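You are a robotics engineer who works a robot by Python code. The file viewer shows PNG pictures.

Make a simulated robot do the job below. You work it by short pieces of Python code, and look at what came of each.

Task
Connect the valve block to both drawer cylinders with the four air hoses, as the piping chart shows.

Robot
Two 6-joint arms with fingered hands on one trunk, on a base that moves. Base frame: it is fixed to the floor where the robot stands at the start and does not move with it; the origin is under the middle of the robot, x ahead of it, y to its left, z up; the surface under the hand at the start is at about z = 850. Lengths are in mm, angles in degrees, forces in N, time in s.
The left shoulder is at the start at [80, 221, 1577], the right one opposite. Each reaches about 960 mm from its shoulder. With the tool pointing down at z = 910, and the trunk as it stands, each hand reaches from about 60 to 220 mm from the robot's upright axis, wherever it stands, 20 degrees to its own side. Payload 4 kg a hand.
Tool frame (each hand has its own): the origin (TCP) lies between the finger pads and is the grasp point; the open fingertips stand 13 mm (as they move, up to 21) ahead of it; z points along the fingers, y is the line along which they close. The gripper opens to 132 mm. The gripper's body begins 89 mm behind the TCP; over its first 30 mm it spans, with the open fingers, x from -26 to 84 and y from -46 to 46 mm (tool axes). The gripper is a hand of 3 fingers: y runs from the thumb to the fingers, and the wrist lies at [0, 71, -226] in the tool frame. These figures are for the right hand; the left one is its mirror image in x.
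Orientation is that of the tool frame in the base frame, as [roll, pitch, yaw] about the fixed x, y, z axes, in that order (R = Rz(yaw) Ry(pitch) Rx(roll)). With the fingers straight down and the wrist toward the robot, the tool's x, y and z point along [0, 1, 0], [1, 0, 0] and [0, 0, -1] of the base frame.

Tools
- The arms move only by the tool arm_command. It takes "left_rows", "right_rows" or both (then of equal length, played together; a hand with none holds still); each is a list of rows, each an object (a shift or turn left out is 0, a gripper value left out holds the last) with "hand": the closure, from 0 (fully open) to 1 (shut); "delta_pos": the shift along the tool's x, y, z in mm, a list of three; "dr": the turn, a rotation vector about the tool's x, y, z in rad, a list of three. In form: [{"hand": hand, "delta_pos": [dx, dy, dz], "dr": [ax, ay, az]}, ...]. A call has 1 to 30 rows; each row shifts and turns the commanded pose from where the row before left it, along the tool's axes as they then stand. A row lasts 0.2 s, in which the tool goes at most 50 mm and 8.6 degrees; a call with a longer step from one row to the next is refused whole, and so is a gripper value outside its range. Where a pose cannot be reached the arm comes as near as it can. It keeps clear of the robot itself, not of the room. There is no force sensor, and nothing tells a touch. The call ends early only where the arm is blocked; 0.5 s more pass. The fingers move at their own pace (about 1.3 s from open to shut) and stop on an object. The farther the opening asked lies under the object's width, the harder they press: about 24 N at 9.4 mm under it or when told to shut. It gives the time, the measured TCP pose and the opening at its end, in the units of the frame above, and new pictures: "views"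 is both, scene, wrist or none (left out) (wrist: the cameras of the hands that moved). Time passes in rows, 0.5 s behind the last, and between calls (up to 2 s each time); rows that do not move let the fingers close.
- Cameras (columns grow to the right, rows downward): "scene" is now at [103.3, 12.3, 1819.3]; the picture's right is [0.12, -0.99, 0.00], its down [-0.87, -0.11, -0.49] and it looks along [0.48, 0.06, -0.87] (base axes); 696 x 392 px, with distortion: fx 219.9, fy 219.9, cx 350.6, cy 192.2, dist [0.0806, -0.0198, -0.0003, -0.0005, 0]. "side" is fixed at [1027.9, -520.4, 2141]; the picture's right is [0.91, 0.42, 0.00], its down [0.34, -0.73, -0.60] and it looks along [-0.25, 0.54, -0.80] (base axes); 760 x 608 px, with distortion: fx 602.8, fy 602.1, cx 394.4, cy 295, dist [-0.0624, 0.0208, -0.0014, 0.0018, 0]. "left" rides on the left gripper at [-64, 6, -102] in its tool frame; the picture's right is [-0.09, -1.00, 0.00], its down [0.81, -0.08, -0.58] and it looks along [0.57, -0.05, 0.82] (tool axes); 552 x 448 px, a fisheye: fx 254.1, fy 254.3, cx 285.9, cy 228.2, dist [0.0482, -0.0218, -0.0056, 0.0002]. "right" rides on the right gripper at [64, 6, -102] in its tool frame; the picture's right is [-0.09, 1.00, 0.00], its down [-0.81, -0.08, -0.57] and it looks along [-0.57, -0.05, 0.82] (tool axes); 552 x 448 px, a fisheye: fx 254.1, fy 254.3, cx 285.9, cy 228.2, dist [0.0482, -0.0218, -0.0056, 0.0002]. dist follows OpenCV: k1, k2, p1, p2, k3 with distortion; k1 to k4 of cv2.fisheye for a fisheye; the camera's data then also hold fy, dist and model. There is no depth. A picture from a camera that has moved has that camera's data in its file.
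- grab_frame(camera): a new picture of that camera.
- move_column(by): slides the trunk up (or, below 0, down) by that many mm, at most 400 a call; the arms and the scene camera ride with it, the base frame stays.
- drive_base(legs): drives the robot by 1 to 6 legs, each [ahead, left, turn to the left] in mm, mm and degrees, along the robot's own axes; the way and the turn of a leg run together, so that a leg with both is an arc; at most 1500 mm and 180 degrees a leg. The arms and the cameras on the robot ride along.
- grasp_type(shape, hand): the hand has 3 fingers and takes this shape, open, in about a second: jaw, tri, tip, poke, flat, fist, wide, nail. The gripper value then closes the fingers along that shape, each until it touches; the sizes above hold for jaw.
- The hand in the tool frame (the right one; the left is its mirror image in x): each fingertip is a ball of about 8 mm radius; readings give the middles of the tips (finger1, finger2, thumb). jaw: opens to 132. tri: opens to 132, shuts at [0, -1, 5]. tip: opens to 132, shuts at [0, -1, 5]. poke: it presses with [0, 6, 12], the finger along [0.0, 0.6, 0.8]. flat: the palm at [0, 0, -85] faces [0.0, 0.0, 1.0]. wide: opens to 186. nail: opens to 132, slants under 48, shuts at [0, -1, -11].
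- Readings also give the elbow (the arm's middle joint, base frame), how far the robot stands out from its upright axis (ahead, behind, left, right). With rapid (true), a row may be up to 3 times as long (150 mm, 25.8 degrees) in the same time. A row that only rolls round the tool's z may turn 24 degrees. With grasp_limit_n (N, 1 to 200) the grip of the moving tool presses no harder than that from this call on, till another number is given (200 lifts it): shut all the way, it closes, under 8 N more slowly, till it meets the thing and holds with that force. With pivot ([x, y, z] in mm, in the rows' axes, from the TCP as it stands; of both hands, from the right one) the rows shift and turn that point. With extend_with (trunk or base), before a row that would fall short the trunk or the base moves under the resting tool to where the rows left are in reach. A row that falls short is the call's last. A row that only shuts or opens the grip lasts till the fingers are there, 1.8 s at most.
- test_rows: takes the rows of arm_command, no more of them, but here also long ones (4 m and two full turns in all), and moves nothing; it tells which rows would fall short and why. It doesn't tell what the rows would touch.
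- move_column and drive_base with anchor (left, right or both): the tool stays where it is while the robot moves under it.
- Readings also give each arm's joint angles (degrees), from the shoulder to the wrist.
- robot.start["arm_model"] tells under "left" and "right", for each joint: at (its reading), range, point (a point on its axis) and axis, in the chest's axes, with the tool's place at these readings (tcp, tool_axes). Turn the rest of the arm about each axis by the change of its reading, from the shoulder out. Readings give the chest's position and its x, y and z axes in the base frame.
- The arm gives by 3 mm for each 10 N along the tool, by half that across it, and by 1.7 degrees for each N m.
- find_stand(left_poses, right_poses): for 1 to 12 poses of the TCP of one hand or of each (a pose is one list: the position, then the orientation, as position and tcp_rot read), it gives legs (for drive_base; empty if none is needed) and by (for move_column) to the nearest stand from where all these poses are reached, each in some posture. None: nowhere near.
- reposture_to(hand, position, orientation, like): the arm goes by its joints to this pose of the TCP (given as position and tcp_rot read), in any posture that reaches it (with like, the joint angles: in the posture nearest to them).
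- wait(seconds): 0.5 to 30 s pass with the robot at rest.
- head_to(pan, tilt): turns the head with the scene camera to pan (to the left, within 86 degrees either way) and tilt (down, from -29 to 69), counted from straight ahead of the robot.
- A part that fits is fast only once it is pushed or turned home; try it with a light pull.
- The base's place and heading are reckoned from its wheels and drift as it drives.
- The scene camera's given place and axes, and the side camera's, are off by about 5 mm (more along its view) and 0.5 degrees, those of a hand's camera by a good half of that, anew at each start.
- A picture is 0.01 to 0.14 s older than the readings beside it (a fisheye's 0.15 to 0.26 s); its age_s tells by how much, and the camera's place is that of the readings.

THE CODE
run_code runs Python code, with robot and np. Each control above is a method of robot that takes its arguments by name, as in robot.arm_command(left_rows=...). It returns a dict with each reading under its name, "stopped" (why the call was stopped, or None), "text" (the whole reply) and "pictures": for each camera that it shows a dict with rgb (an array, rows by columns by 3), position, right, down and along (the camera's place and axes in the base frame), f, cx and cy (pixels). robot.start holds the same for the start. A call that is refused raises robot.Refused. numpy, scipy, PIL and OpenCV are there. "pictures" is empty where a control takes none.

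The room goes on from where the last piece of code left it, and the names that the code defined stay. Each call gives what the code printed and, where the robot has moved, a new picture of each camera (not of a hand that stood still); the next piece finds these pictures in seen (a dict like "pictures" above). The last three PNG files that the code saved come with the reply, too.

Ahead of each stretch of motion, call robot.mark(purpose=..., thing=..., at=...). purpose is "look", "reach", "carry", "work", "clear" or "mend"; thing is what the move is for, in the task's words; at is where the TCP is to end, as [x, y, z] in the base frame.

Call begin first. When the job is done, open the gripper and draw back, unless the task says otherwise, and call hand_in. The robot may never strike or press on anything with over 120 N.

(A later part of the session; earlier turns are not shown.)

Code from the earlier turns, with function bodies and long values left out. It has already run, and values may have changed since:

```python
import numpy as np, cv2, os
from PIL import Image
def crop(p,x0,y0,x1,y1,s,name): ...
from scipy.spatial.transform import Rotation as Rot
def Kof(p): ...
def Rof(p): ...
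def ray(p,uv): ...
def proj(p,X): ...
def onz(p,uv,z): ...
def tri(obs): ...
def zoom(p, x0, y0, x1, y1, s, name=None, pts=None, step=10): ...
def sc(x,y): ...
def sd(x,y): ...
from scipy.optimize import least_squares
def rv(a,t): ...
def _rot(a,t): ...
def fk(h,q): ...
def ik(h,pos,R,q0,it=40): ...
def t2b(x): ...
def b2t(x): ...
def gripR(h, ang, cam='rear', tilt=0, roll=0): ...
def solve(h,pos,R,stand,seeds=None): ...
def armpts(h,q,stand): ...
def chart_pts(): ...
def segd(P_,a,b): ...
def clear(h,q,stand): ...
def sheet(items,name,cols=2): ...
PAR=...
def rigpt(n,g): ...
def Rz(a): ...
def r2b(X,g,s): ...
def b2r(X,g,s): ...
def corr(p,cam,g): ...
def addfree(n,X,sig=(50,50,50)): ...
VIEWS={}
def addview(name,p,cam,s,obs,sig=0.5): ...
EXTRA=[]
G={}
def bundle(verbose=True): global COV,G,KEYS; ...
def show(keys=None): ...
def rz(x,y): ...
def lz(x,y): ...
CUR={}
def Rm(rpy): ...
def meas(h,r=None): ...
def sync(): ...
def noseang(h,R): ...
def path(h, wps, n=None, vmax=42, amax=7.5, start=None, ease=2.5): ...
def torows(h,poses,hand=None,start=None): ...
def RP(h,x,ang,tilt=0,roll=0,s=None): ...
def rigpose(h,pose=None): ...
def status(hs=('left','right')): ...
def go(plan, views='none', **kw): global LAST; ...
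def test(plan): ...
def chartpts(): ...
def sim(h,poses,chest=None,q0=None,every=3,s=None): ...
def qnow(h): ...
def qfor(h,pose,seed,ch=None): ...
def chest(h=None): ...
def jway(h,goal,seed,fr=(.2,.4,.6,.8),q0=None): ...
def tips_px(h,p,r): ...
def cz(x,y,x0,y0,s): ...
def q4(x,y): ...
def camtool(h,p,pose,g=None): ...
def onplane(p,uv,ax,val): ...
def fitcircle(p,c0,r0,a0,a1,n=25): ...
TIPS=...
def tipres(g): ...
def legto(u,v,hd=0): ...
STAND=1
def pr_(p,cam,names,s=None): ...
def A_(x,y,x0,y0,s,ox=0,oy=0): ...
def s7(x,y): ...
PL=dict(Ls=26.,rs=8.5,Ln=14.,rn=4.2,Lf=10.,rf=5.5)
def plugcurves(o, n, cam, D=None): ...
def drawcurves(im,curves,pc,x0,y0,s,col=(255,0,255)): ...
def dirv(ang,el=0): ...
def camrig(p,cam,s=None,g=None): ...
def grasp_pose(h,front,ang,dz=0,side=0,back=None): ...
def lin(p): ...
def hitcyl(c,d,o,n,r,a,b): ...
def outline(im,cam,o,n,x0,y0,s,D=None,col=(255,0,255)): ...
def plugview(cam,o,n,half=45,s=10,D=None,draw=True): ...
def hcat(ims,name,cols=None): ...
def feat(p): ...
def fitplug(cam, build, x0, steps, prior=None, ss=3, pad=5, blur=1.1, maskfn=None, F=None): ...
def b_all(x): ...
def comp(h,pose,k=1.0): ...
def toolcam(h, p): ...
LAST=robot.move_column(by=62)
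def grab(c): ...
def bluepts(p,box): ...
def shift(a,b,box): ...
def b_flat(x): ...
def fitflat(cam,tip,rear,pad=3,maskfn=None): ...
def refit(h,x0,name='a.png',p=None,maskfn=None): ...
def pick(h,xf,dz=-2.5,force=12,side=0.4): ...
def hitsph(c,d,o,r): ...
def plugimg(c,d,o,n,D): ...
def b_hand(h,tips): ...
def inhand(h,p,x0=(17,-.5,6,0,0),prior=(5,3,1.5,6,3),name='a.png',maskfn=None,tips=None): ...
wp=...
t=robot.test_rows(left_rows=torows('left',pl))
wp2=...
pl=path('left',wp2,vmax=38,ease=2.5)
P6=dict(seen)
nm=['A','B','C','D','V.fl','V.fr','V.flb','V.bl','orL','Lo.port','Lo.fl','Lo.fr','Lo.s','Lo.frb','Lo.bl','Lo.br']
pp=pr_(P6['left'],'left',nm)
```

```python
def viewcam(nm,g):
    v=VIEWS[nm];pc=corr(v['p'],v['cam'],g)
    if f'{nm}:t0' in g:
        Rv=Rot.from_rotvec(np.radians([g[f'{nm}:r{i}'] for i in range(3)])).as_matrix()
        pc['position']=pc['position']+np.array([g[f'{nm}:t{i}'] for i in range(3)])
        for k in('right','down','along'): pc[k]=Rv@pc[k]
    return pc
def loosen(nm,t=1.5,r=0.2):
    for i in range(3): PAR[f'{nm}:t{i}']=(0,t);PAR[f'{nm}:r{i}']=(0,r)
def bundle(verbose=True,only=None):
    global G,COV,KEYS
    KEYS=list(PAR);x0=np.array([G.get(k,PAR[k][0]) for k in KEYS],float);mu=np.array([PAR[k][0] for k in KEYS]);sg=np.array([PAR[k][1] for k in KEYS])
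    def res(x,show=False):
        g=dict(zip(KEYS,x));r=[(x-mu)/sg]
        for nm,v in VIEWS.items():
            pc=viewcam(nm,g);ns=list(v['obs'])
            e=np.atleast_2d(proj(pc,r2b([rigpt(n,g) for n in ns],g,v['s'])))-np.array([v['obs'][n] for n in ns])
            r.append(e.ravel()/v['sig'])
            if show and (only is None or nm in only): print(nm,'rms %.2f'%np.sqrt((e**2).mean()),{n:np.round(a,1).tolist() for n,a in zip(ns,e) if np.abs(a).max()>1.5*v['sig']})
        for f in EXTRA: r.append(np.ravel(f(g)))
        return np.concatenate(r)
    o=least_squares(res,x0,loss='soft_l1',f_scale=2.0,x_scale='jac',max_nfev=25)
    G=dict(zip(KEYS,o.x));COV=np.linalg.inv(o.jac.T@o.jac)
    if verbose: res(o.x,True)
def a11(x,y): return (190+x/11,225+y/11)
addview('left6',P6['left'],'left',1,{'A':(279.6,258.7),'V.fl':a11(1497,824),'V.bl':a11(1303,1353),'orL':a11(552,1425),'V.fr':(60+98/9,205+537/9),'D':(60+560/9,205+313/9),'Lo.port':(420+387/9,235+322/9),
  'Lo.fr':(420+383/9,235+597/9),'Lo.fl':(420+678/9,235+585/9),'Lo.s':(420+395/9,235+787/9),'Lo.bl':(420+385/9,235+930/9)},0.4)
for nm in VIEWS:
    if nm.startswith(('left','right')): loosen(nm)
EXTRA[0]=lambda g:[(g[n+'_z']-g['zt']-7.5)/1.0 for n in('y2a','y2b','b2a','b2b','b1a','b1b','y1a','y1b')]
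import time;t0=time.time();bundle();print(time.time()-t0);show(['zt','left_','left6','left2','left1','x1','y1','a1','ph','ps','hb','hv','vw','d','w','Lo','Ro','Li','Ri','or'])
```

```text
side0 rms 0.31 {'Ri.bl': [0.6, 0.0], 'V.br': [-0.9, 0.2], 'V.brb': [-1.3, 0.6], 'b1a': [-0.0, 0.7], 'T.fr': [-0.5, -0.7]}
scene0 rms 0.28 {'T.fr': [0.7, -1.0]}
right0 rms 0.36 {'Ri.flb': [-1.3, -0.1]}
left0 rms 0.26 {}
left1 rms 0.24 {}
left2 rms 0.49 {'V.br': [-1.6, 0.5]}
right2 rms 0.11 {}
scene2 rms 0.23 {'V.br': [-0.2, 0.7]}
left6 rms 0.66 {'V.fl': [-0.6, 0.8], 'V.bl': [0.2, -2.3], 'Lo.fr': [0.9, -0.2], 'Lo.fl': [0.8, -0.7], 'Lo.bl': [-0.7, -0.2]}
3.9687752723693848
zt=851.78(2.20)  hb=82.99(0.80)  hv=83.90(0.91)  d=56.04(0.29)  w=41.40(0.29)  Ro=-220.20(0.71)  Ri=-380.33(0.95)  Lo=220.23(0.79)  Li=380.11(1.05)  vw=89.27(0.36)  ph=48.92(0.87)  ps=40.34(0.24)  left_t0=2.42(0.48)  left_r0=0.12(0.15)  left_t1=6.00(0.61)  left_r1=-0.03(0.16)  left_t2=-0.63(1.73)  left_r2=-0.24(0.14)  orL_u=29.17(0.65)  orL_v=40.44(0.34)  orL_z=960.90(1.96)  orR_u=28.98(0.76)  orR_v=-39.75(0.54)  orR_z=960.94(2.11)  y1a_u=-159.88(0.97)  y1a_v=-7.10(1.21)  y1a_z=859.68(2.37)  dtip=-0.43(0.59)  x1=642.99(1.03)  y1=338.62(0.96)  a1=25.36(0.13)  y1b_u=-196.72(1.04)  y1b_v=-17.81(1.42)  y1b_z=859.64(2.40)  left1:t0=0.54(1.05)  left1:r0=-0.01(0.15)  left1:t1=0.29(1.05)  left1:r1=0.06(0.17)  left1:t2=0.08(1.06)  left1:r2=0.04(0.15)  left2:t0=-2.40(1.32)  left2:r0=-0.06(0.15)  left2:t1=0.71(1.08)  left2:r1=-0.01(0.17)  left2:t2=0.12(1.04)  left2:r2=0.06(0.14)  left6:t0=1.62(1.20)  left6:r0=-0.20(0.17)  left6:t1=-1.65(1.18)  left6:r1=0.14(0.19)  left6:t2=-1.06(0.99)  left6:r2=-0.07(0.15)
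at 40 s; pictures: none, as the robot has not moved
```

```python
PAR.update(ps=(40,.02),Ro=(-220,.1),Ri=(-380,.1),Lo=(220,.1),Li=(380,.1),dv=(58,5),lw=(15,3),lz0=(15,5),lz1=(31,5),cw=(17,3),cz0=(15,5),cz1=(31,5))
_rigpt0=rigpt
def rigpt(n,g):
    a=n.split('.')
    if len(a)==2 and a[1][0]=='L':   # label corner: L + (l|r) + (b|t)
        c=_rigpt0(a[0] if a[0] in 'ABCD' else a[0]+'.port',g);k='l' if a[0] in 'ABCD' else 'c'
        return c+[0,g[k+'w']*(1 if a[1][1]=='l' else -1),g[k+'z0'] if a[1][2]=='b' else g[k+'z1']]
    X=_rigpt0(n,g)
    if a[0]=='V' and a[1][0]=='b': X[0]=g['dv']
    return X
def c9(x,y): return (60+x/9,205+y/9)
def d9(x,y): return (420+(x-900)/9,235+y/9)
VIEWS['left6']['obs'].update({'A.Lrb':a11(720,521),'A.Llb':a11(1231,563),'A.Llt':a11(1247,775),'A.Lrt':a11(694,730),'B.Llb':a11(559,500),'B.Llt':a11(522,712),'D.Lrb':c9(331,405),'D.Lrt':c9(233,543),
 'Lo.Lrb':d9(1247,434),'Lo.Llb':d9(1469,435),'Lo.Llt':d9(1551,568),'Lo.Lrt':d9(1323,578)})
bundle(only=['left6','left2','left1']);show(['zt','left_','left6','x1','y1','a1','ph','hb','hv','vw','d','w','lw','lz','cw','cz'])
def toolpose_view(nm):
    # pose of the tool in the rig frame, as this view sees it
    v=VIEWS[nm];h=v['cam'];pc=viewcam(nm,G);ct=corr(TIPS[h][0],h,G)
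    R=Rof(pc)@Rof(ct).T;p=pc['position']-R@ct['position']
    return b2r(p,G,v['s']),Rz(G[f"a{v['s']}"]).T@R
tp=toolpose_view('left6');print('tool by view',tp[0],'by reading',rigpose('left')[0])
xh=inhand('left',P6['left'],x0=(19,-.7,7,-5,-2),name=None)
```

```text
left1 rms 0.26 {}
left2 rms 0.25 {}
left6 rms 0.38 {'V.bl': [-0.3, -0.7], 'Lo.fr': [1.3, -0.2], 'Lo.fl': [1.1, -0.7]}
zt=852.66(1.97)  hb=83.17(0.79)  hv=83.65(0.86)  d=55.64(0.25)  w=41.30(0.27)  vw=89.15(0.21)  ph=49.08(0.85)  left_t0=2.37(0.45)  left_r0=0.04(0.14)  left_t1=5.90(0.58)  left_r1=-0.02(0.14)  left_t2=-0.93(1.68)  left_r2=-0.23(0.14)  y1a_u=-159.62(0.91)  y1a_v=-7.04(1.18)  y1a_z=860.57(2.17)  dtip=-0.53(0.58)  x1=642.68(1.00)  y1=338.70(0.94)  a1=25.35(0.13)  y1b_u=-196.45(0.96)  y1b_v=-17.74(1.40)  y1b_z=860.52(2.20)  left6:t0=1.84(1.05)  left6:r0=-0.09(0.15)  left6:t1=-1.83(1.16)  left6:r1=0.09(0.17)  left6:t2=-1.08(0.92)  left6:r2=-0.03(0.13)  dv=59.15(0.49)  lw=15.24(0.11)  lz0=15.47(0.33)  lz1=31.94(0.32)  cw=15.91(0.28)  cz0=15.24(0.44)  cz1=32.37(0.42)
tool by view [-56.06  56.67 928.2 ] by reading [-57.72  56.34 929.9 ]
in hand [ 19.24  -0.69   7.11  -5.05  -2.2   12.22  14.67 -13.52] [0.13 0.04 0.17 0.1  0.26 0.05 0.16 0.08]
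at 40 s; pictures: none, as the robot has not moved
```

```python
def plug_tool(h,x):
    o,n,_=b_hand(h,[[0,0,0]]*3)(list(x[:5])+[0,0,0]);return o,n
def desired(h,x,port,depth,roll=0,dv=0,dz=0,kp=0.6):
    # tool pose (rig frame) that puts the nose tip 'depth' mm past the face, on the port's axis
    o,n=plug_tool(h,x);xx=np.array(x[:5],float);xx[4]*=kp;_,n2=plug_tool(h,xx)
    R0=gripR(h,0,'rear',0,roll);a=R0@n2;ax=np.cross(a,[1,0,0]);s=np.linalg.norm(ax)
    R=(rv(ax,np.arcsin(s)) if s>1e-6 else np.eye(3))@R0
    tip=rigpt(port,G)+[depth,dv,dz]
    return tip-R@(o+PL['Ln']*n),R
def relcmd(h,tp,des,base=None):
    # command that moves the tool from its seen pose tp to des (both rig frame)
    Rb=Rz(G[f'a{STAND}']);p,R=base or CUR[h]
    return p+Rb@(des[0]-tp[0]),Rb@des[1]@tp[1].T@Rb.T@R
def tipinfo(h,x,tp,port):
    o,n=plug_tool(h,x);tip=tp[0]+tp[1]@(o+PL['Ln']*n)-rigpt(port,G);nn=tp[1]@n
    print('tip - port',tip,'plug yaw %.1f up %.1f'%(np.degrees(np.arctan2(nn[1],nn[0])),np.degrees(np.arcsin(nn[2]))),'front finger u %.1f'%((tp[0]+tp[1]@[12*(1 if h=='left' else -1),13.5,5])[0]+8));return tip
xh=np.array([18.8,-.7,6.6,-5.1,-2])
des=desired('left',xh,'A',-4);print(des[0]);tg=relcmd('left',tp,des)
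robot.mark(purpose='work',thing='blue air hose into port A',at=[float(x) for x in relcmd('left',tp,desired('left',xh,'A',13))[0]])
r=go({'left':(path('left',[tg],vmax=12,ease=1.5),)})
```

```text
[-35.84  60.97 908.55]
t 41.9 stopped None base [304.3, 13.5, 25.6] chest [309.8, 13.3, 1586.1]
left rig [-35.25  61.96 908.6 ] -4.75 [-0.8   0.07] err [ 1.05  0.45 -1.75] [-0.02, -0.2, 0.09] w 10.4 [[-11.3, 12.0, 5.2], [12.7, 11.8, 4.9], [-0.2, -12.5, 2.7]] [-13.7, -6.4, 0.0, 90.5, -39.3, -91.7, -79.7]
at 42 s; pictures: scene, left, side
```

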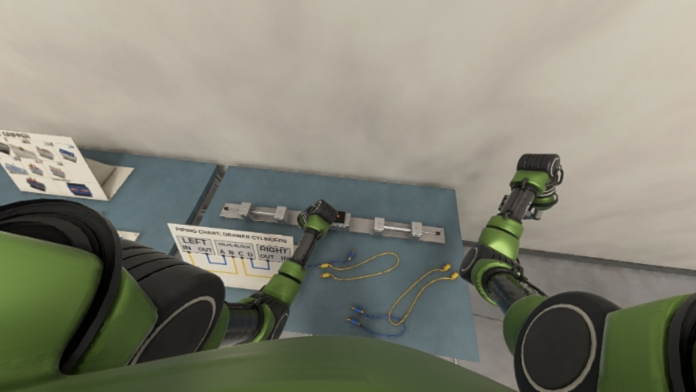

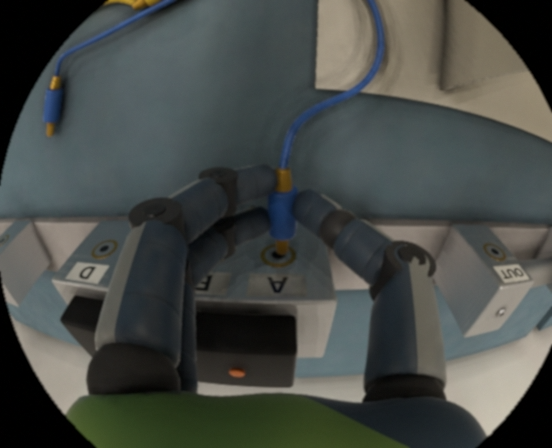

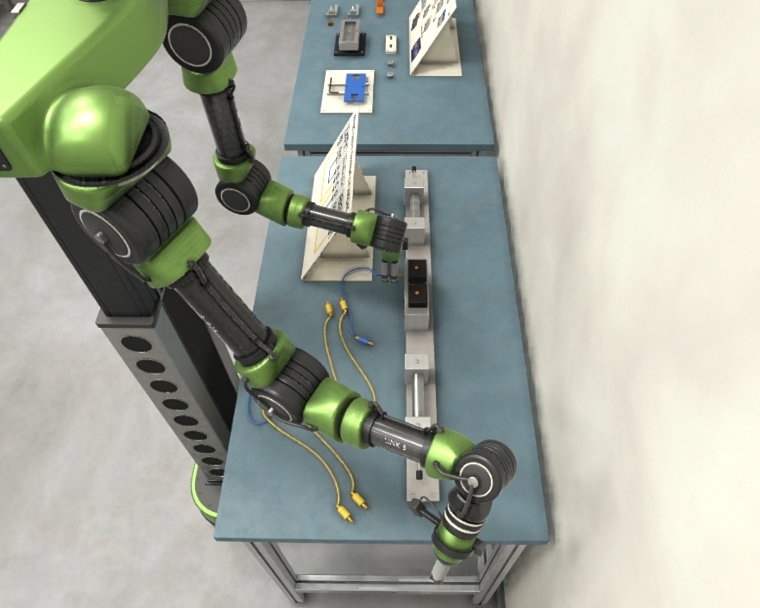

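```python
def handmask(h,tips=None,extra=0.):
    tips=tips or LAST[h+'_fingertips'];c=corr(TIPS[h][0],h,G);m=np.zeros((448,552),np.uint8)
    for i,t in enumerate(tips):
        y=t[1];x=round(t[0]/12)*12
        ch=[(y,5,9.5),(y+15.5,-12,12),(0.55*y+32,-45,14.5),(30,-90,16)] if i<2 else [(y,4,10),(y-11,-13,12),(0.55*y-36,-42,15.5),(-36,-90,16)]
        for a,b in zip(ch[:-1],ch[1:]):
            for s in np.linspace(0,1,12):
                yy,zz,rr=np.array(a)*(1-s)+np.array(b)*s;X=np.array([x,yy,zz]);d=np.linalg.norm(X-c['position']);uv=proj(c,X)
                cv2.circle(m,(int(uv[0]),int(uv[1])),int(262*np.arcsin(min((rr+extra)/d,.9))),1,-1)
    m[390:]=1;yy,xx=np.mgrid[:448,:552];m[np.hypot(xx-286,yy-228)>275]=1
    return m.astype(bool)
PORTS=['A','B','C','D','Ro.port','Ri.port','Lo.port','Li.port']
FILLED=set();RR=[9.3]
def featpts(ports):
    X=[];N=[];K=[];I=[]
    for pn in ports:
        c=rigpt(pn,G);k='l' if pn in 'ABCD' else 'c';w,z0,z1=G[k+'w'],G[k+'z0'],G[k+'z1']
        if pn not in FILLED:
            for a in np.radians(np.arange(0,360,15)):
                e=np.array([0,np.cos(a),np.sin(a)]);X.append(c+RR[0]*e);N.append(e);K.append('ring');I.append(pn)
        for s in(1,-1):
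            for z in np.linspace(z0+3,z1-3,5): X.append(c+[0,s*w,z]);N.append([0,s,0]);K.append('lab');I.append(pn)
        for y in np.linspace(-w+3,w-3,7):
            if abs(y)>7 or k=='c': X.append(c+[0,y,z0]);N.append([0,0,-1]);K.append('lab');I.append(pn)
            if abs(y)>7 and k=='l': X.append(c+[0,y,z1]);N.append([0,0,1]);K.append('lab');I.append(pn)
    return np.array(X),np.array(N,float),np.array(K),np.array(I)
def cam_at(h,pose,rgb):
    c=corr(TIPS[h][0],h,G);p,R=pose;q=dict(c);q['position']=p+R@c['position'];q['rgb']=rgb
    for k in('right','down','along'): q[k]=R@c[k]
    return q
def readpose(h):
    p,R=meas(h);return b2r(p,G,STAND),Rz(G[f'a{STAND}']).T@R
OFFS={'left':np.array([1.66,.33,-1.7]),'right':np.zeros(3)}
def locate(h,p,xh=None,name='a.png',port=None,pose0=None,tsig=2.,rsig=.25,reach=230,box=None,rng=(7,4,2.5,2)):
    p0,R0=pose0 or readpose(h)
    if pose0 is None: p0=p0+OFFS[h]
    rgb=np.asarray(p['rgb']).astype(np.float32)
    lum=cv2.GaussianBlur(rgb.mean(2),(0,0),.6);yel=cv2.GaussianBlur((rgb[...,0]+rgb[...,1]*.5-1.5*rgb[...,2])/(rgb.sum(2)+30),(0,0),.8)
    M=handmask(h)
    if xh is not None:
        o,n=plug_tool(h,xh);c=toolcam(h,p);mm=M.astype(np.uint8)
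        for s in np.arange(-36,14,1.5):
            X=o+n*s;rr=(PL['rs']+1.2 if s<1 else PL['rn']+1.2);uv=proj(c,X)
            a=np.linspace(0,6.3,16);e1=np.cross(n,[0,0,1]);e2=np.cross(n,e1)
            cv2.fillPoly(mm,[np.round(proj(c,X+rr*(np.cos(a)[:,None]*e1+np.sin(a)[:,None]*e2))).astype(np.int32)],1)
        M=mm.astype(bool)
    ports=[k for k in PORTS if abs(rigpt(k,G)[1]-p0[1])<reach];X,N,K,I=featpts(ports)
    def pose(x): return p0+x[:3],Rot.from_rotvec(np.radians(x[3:6])).as_matrix()@R0
    x=np.zeros(7)
    def model(x,idx): return X[idx]+np.where((K[idx]=='ring')[:,None],N[idx]*x[6],0)
    for rg in rng:
        cam=cam_at(h,pose(x),rgb);al=np.arange(len(X));uv=proj(cam,model(x,al));T=proj(cam,model(x,al)+0.3*np.cross([1,0,0],N))-uv;T/=np.linalg.norm(T,axis=1)[:,None]
        nn=np.c_[T[:,1],-T[:,0]];nn*=np.sign(((proj(cam,model(x,al)+.3*N)-uv)*nn).sum(1))[:,None]
        ss=np.arange(-rg-1,rg+1.01,.125);sx=(uv[:,:1]+nn[:,:1]*ss).astype(np.float32);sy=(uv[:,1:]+nn[:,1:]*ss).astype(np.float32)
        L=cv2.remap(lum,sx,sy,cv2.INTER_CUBIC);Y=cv2.remap(yel,sx,sy,cv2.INTER_CUBIC);Mk=cv2.remap(M.astype(np.float32),sx,sy,cv2.INTER_NEAREST,borderValue=1)
        sc_=np.where((K=='ring')[:,None],(Y[:,8:-8]+.5*Y[:,:-16]+.5*Y[:,16:]-2*np.median(yel[~M]))/.12,(L[:,:-16]-L[:,16:])/(L[:,8:-8]+10)/.1)
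        sc_=np.where(Mk[:,8:-8]>0,-9,sc_);k=sc_.argmax(1);best=sc_.max(1)
        ok=(best>1)&(k>0)&(k<sc_.shape[1]-1)&(Mk[:,len(ss)//2]==0);idx=np.nonzero(ok)[0];tg=uv[idx]+nn[idx]*ss[8:-8][k[idx]][:,None]
        f=lambda x:np.r_[((proj(cam_at(h,pose(x),rgb),model(x,idx))-tg)*nn[idx]).sum(1)/.6,x[:3]/tsig,x[3:6]/rsig,x[6]/.15]
        o=least_squares(f,x,loss='cauchy' if rg<5 else 'soft_l1',f_scale=1.5);x=o.x
    e=o.fun[:len(idx)]*.6;C=np.linalg.inv(o.jac.T@o.jac)
    print('locate: n',len(idx),'med err %.2f'%np.median(np.abs(e)),'shift',x,'sig',np.sqrt(np.diag(C))[:3],{k:int((I[idx]==k).sum()) for k in ports})
    tp=pose(x);cam=cam_at(h,tp,p['rgb'])
    if name:
        uv=proj(cam,model(x,np.arange(len(X))));br=dict(rgb=np.clip(255*(rgb/255)**.7,0,255))
        bx=box or (20,195,540,335);im1=zoom(br,*bx,3.4,pts=uv[idx],step=20)
        u,v=np.round(proj(cam,rigpt(port,G))) if port else (283,250)
        im2=zoom(br,u-44,v-44,u+44,v+44,10);im3=zoom(br,u-44,v-44,u+44,v+44,10,pts=uv)
        if xh is not None: im3=outline(im3,toolcam(h,p),*plug_tool(h,xh),u-44,v-44,10,col=(0,255,0))
        O=Image.new('RGB',(1768,im1.height+880));O.paste(im1,(0,0));O.paste(im2,(0,im1.height));O.paste(im3,(884,im1.height));O.save(name)
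    return tp
P7=dict(seen)
xh=inhand('left',seen['left'],x0=(19,-.7,7,-5,-2),name=None)
tp=locate('left',seen['left'],xh,port='A');print(tp[0],readpose('left')[0]);tipinfo('left',xh,tp,'A')
```

```text
in hand [ 18.44  -0.49   5.76  -4.61  -1.36  11.98  13.26 -13.23] [0.11 0.04 0.15 0.1  0.22 0.08 0.19 0.1 ]
locate: n 89 med err 0.13 shift [-1.22  0.78  1.69  0.13  0.24 -0.04 -0.33] sig [0.1  0.14 0.23] {'A': 20, 'B': 0, 'C': 0, 'D': 28, 'Lo.port': 41}
[-34.81  63.07 908.59] [-35.25  61.96 908.6 ]
tip - port [-3.31  1.98  0.82] plug yaw -0.2 up 0.3 front finger u -16.1
at 42 s; pictures: a.png
```

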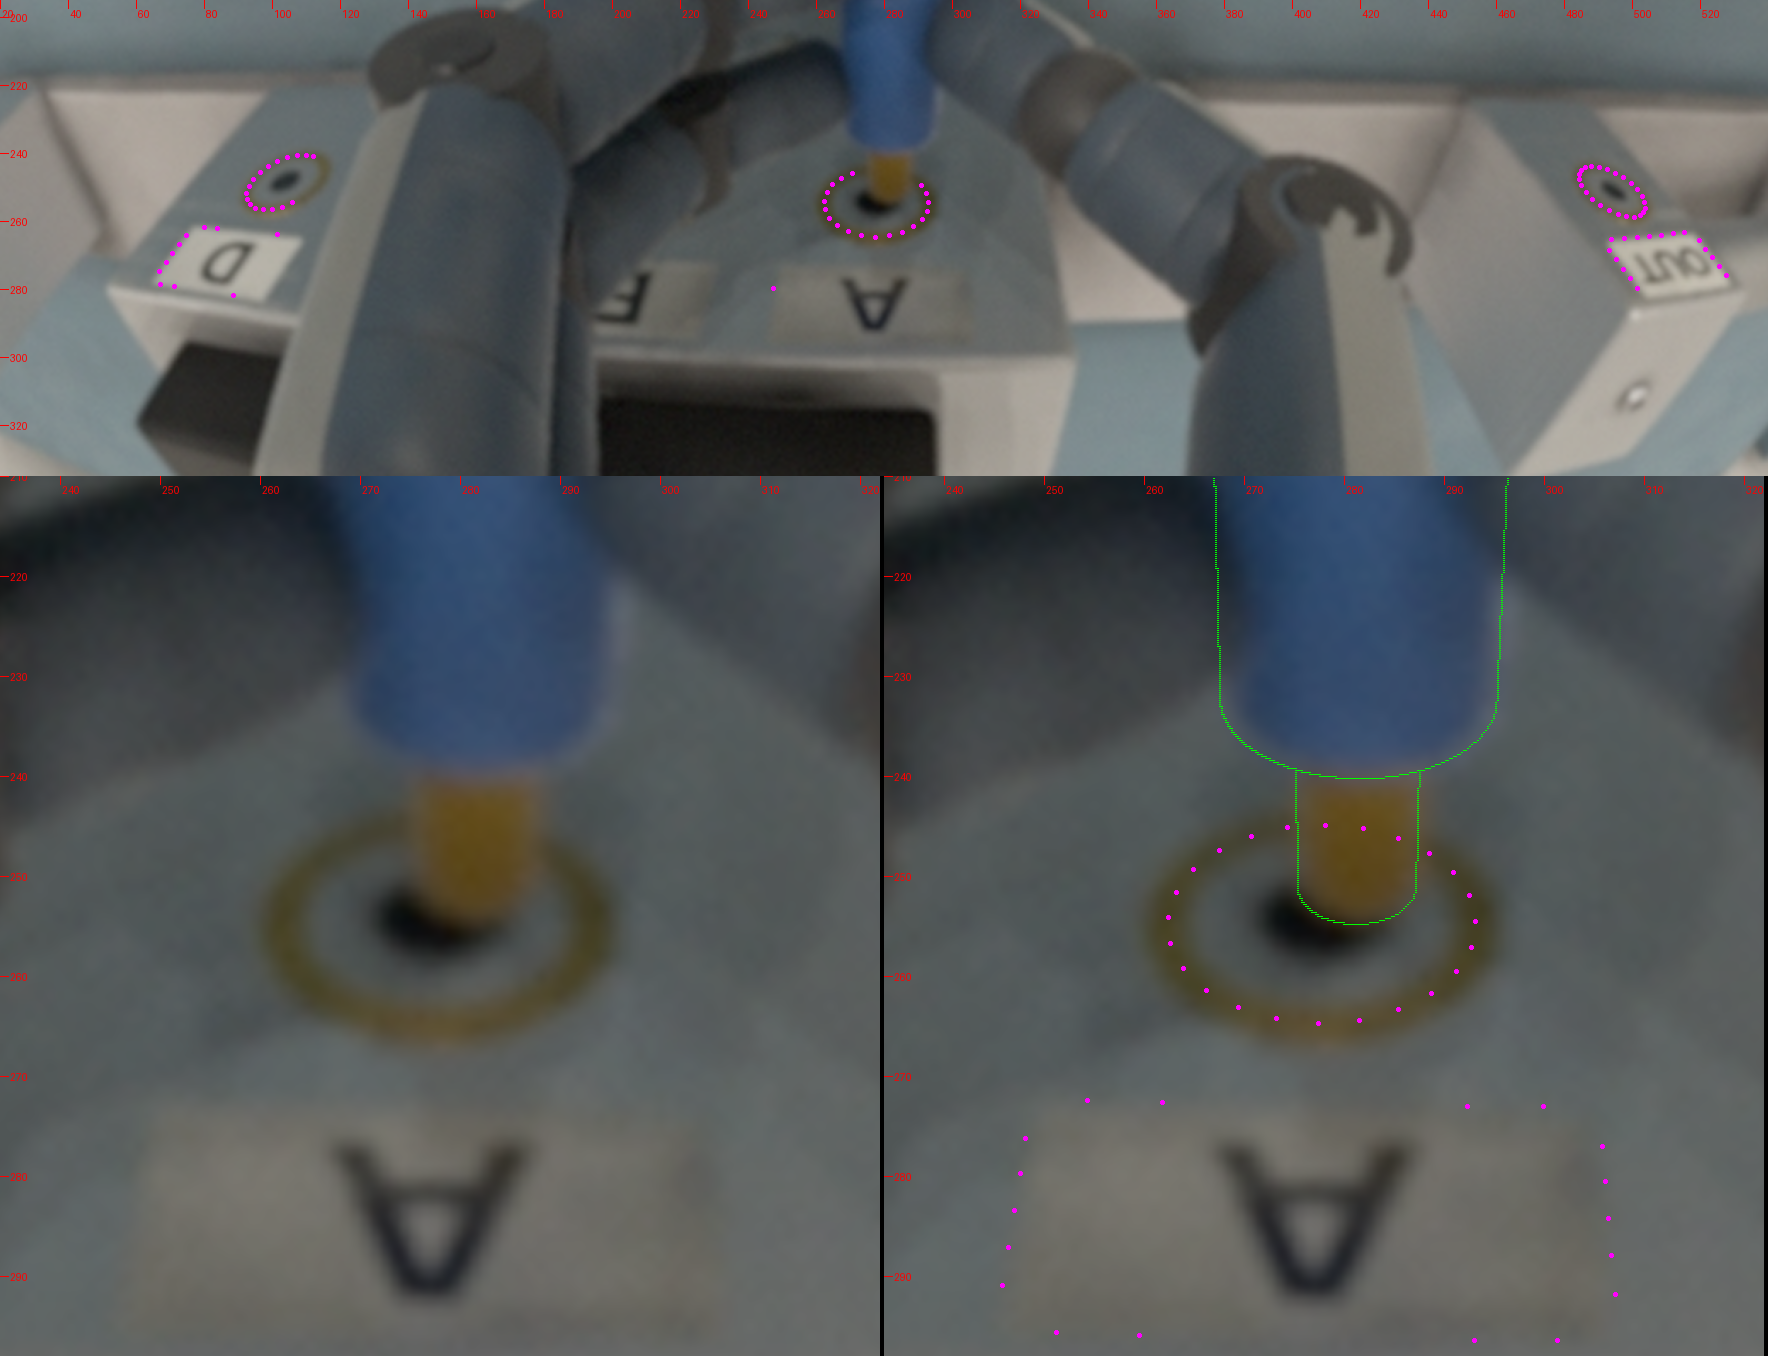

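```python
RR[0]=9.0
xh=np.array([18.7,-.52,6.1,-4.8,-1.5])
def step(h,tp,xh,port,depth,roll=0,n=None,keeprot=False,**kw):
    des=desired(h,xh,port,depth,roll,**kw)
    if keeprot:
        o,nn=plug_tool(h,xh);des=(des[0]+des[1]@(o+PL['Ln']*nn)-tp[1]@(o+PL['Ln']*nn),tp[1])
    print('move',des[0]-tp[0],np.degrees(Rot.from_matrix(des[1]@tp[1].T).as_rotvec()))
    return relcmd(h,tp,des)
tg=step('left',tp,xh,'A',-0.7,keeprot=True)
r=go({'left':(path('left',[tg],n=2),)})
```

```text
move [ 2.35 -2.04 -0.51] [0. 0. 0.]
t 42.6 stopped None base [304.3, 13.5, 25.6] chest [309.9, 13.3, 1586.1]
left rig [-33.75  58.81 907.6 ] -4.65 [-0.7   0.06] err [ 0.75 -0.91 -2.24] [0.02, -0.3, 0.19] w 10.4 [[-11.3, 12.0, 5.2], [12.7, 11.8, 4.9], [-0.2, -12.5, 2.7]] [-14.1, -6.1, 0.0, 90.2, -39.3, -91.9, -79.5]
at 43 s; pictures: scene, side
```

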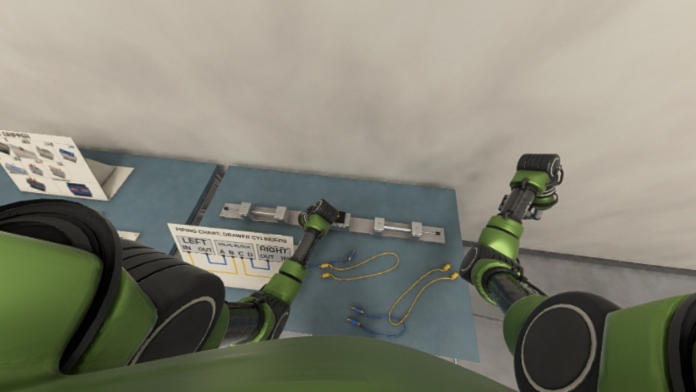

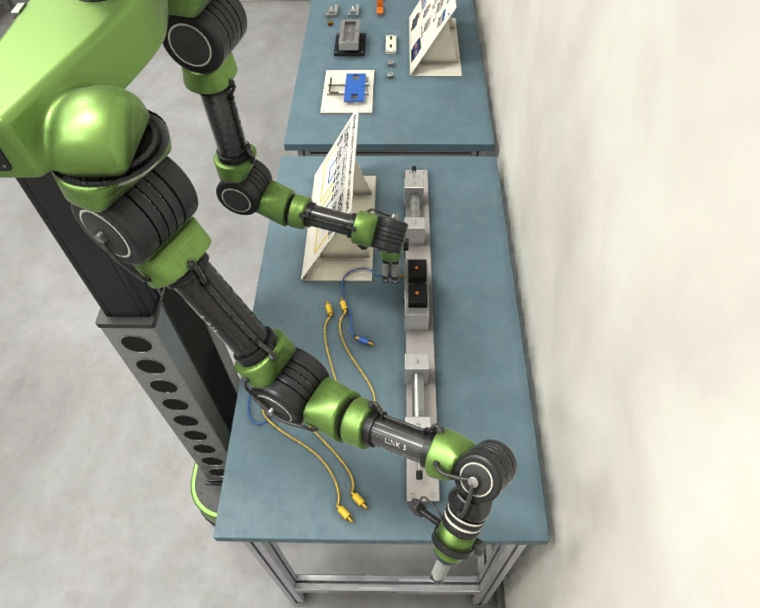

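```python
OFFS['left']=np.array([.5,1.,-.3])
x_=inhand('left',seen['left'],x0=(19,-.7,6.2,-5,-2),name=None)
tp=locate('left',seen['left'],x_,port='A');print(tp[0],readpose('left')[0]);tipinfo('left',x_,tp,'A');tipinfo('left',xh,tp,'A')
```

```text
in hand [ 18.5   -0.85   5.48  -5.28  -2.23  11.93  13.35 -13.41] [0.11 0.04 0.15 0.1  0.23 0.08 0.2  0.11]
locate: n 90 med err 0.14 shift [ 0.28  0.81  0.99  0.17  0.26 -0.14 -0.08] sig [0.11 0.13 0.22] {'A': 22, 'B': 1, 'C': 0, 'D': 26, 'Lo.port': 41}
[-32.97  60.63 908.29] [-33.75  58.81 907.6 ]
tip - port [-1.36  0.06  1.05] plug yaw 0.5 up 1.3 front finger u -14.2
tip - port [-1.2  -0.4   0.26] plug yaw 0.0 up 0.5 front finger u -14.2
at 43 s; pictures: a.png
```

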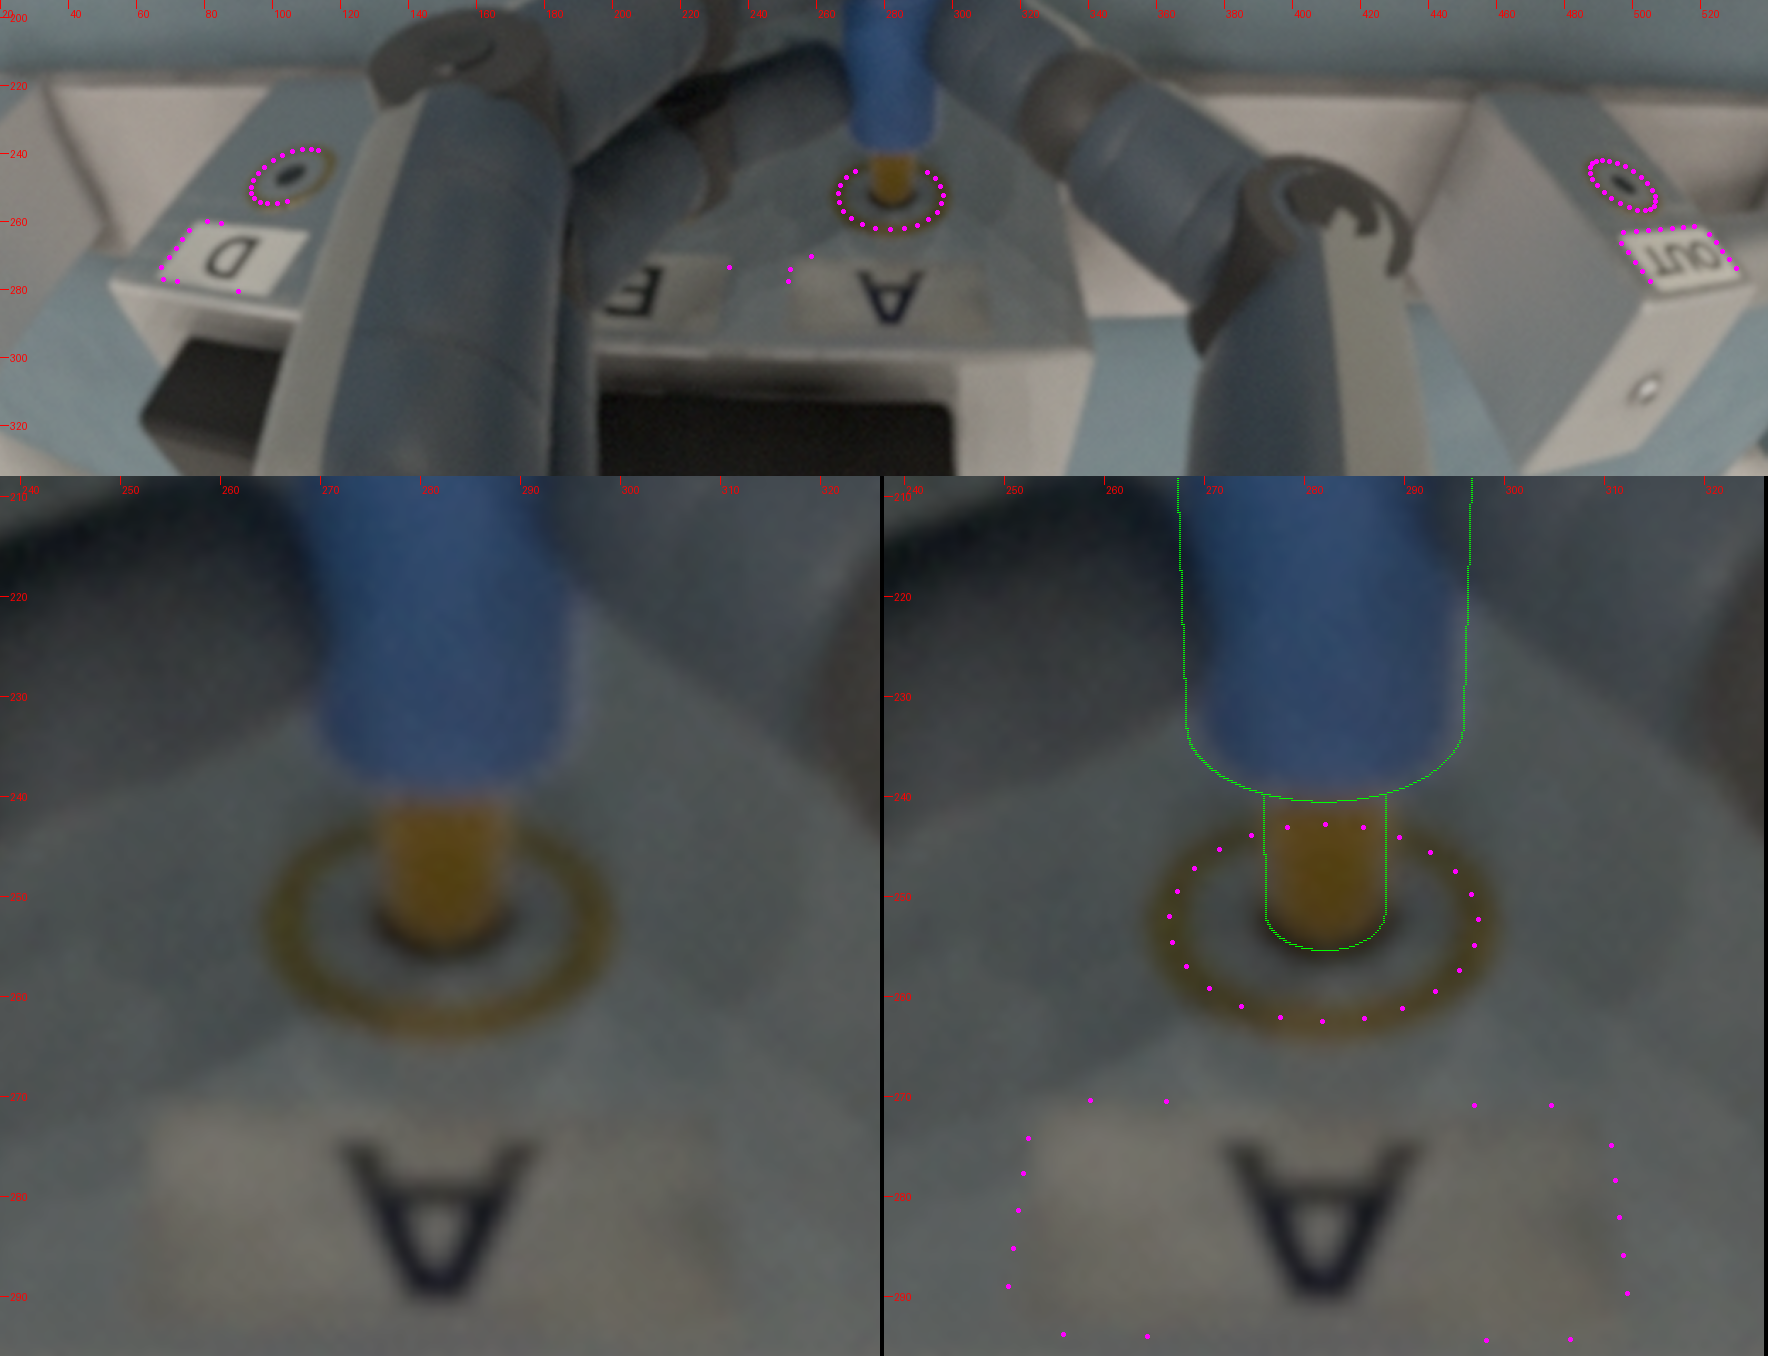

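```python
def nudge(h,d,base=None):
    p,R=base or CUR[h];return p+Rz(G[f'a{STAND}'])@np.array(d,float),R
a1=nudge('left',(1.5,0,-.5));a2=nudge('left',(7.5,0,-.5))
r=go({'left':([a1]+path('left',[a2],n=3,start=a1,ease=1),)})
pl8=grab('left')
x_=inhand('left',pl8,x0=(18.7,-.7,6,-5,-2),name=None,maskfn=lambda x,y:y<243)
tp=locate('left',pl8,x_,port='A');print(tp[0],readpose('left')[0]);tipinfo('left',x_,tp,'A');tipinfo('left',xh,tp,'A')
```

```text
t 43.9 stopped None base [304.2, 13.5, 25.6] chest [308.5, 13.6, 1585.0]
left rig [-28.79  59.23 908.2 ] -4.65 [-0.88  0.27] err [-1.73 -1.62 -1.14] [0.13, -0.04, 0.19] w 10.5 [[-11.3, 12.0, 5.2], [12.7, 11.8, 4.9], [-0.2, -12.5, 2.7]] [-13.9, -4.9, 0.0, 88.8, -39.3, -91.8, -79.6]
in hand [ 18.5   -0.91   7.04  -4.96   0.03  12.15  13.08 -13.7 ] [0.13 0.08 0.18 0.18 0.32 0.08 0.19 0.1 ]
locate: n 99 med err 0.14 shift [ 1.82 -0.39 -0.7  -0.04  0.45 -0.1  -0.05] sig [0.09 0.13 0.18] {'A': 18, 'B': 0, 'C': 0, 'D': 40, 'Lo.port': 41}
[-26.47  59.84 907.2 ] [-28.79  59.23 908.2 ]
tip - port [ 5.07 -0.71 -2.32] plug yaw 0.2 up -1.4 front finger u -7.7
tip - port [ 5.26 -1.16 -1.04] plug yaw 0.0 up 0.2 front finger u -7.7
at 44 s; pictures: scene, left, side, a.png
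```

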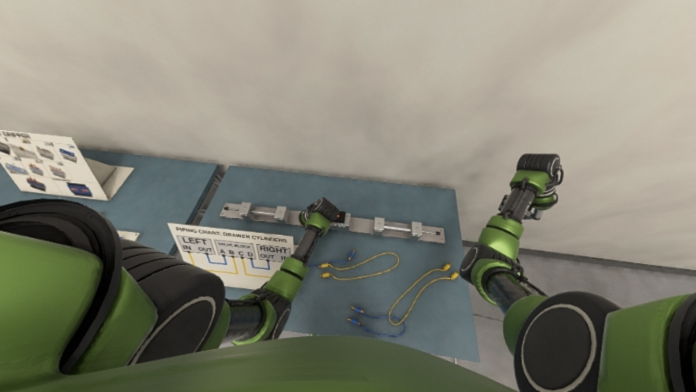

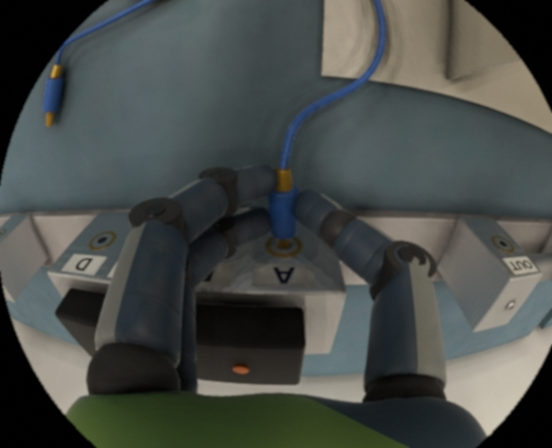

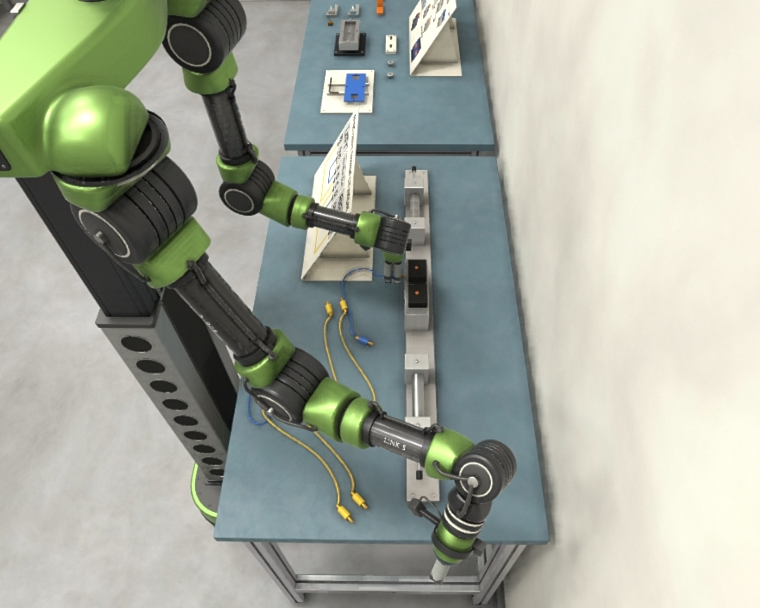

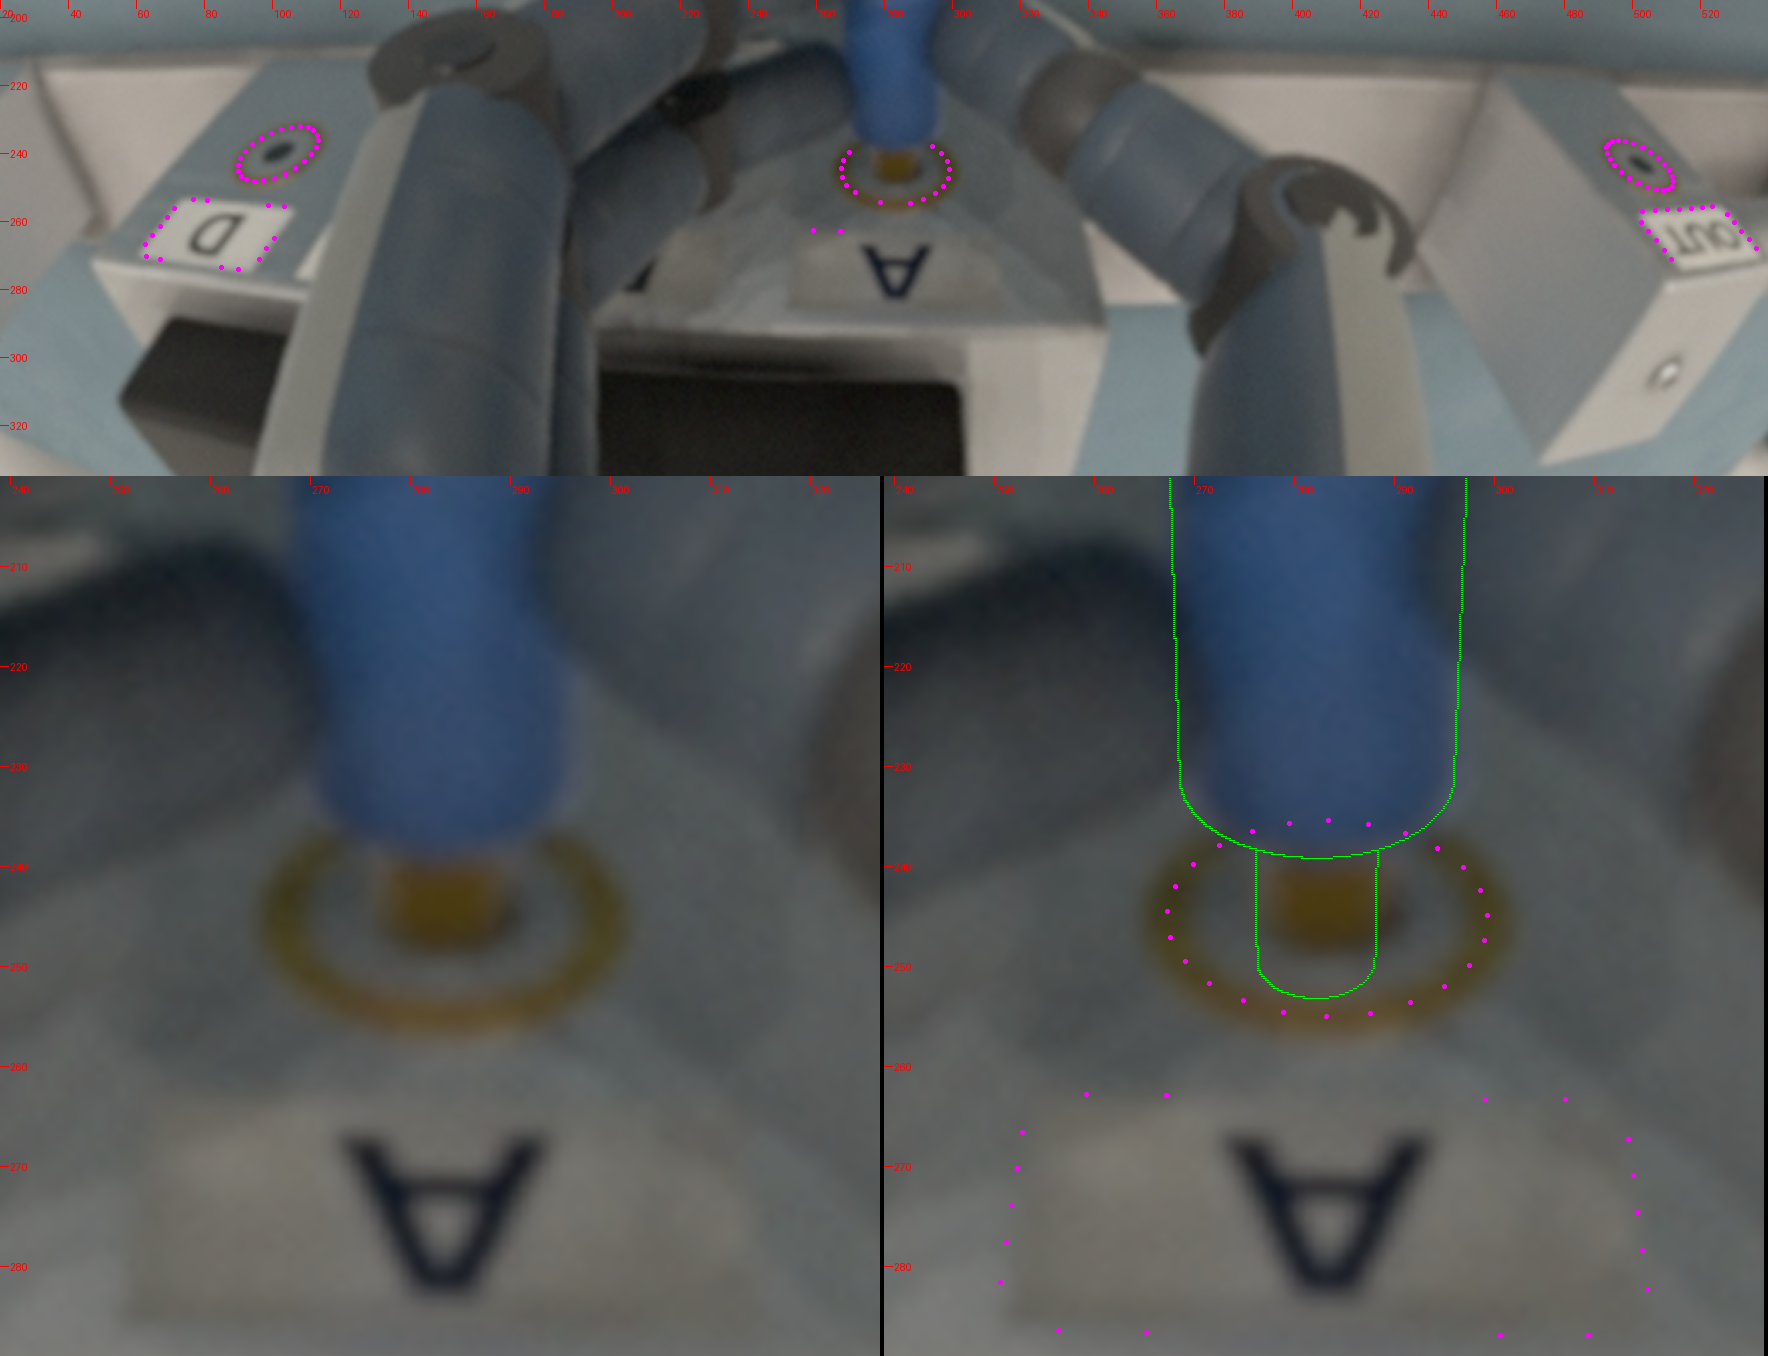

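```python
a2=nudge('left',(10,.5,.4))
pl=path('left',[a2],n=4,ease=1)
r=go({'left':(pl+[pl[-1]],)})
pl9=grab('left')
def look(h,p,port,x0,name='a.png'):
    c=toolcam(h,p);pv=proj(c,plug_tool(h,x0)[0]+[0,0,-7.5])[1]
    x_=inhand(h,p,x0=tuple(x0[:5]),prior=(5,2,.5,4,1.),name=None,maskfn=lambda x,y:y<pv+1.5)
    tp=locate(h,p,x_,port=port,name=name);print('tool',tp[0],'read',readpose(h)[0]);tipinfo(h,x_,tp,port);return x_,tp
x_,tp=look('left',pl9,'A',xh)
```

```text
t 45.0 stopped None base [304.2, 13.4, 25.6] chest [307.0, 12.5, 1584.8]
left rig [-21.35  58.36 908.7 ] -4.65 [-1.29  0.21] err [-3.45 -3.96 -1.04] [-0.1, 0.3, 0.19] w 10.5 [[-11.3, 12.0, 5.2], [12.7, 11.8, 4.9], [-0.2, -12.5, 2.7]] [-13.4, -3.7, 0.0, 87.5, -39.3, -91.7, -80.2]
in hand [ 17.77  -0.49   7.14  -4.11   1.27  12.    13.05 -13.67] [0.11 0.08 0.16 0.18 0.29 0.08 0.16 0.09]
locate: n 96 med err 0.16 shift [-0.15  0.85 -1.15  0.03  0.19 -0.15 -0.08] sig [0.08 0.14 0.15] {'A': 13, 'B': 0, 'C': 0, 'D': 42, 'Lo.port': 41}
tool [-20.99  60.21 907.25] read [-21.35  58.36 908.7 ]
tip - port [ 9.75 -0.93 -2.72] plug yaw -0.7 up -2.7 front finger u -2.3
at 45 s; pictures: scene, left, side, a.png
```

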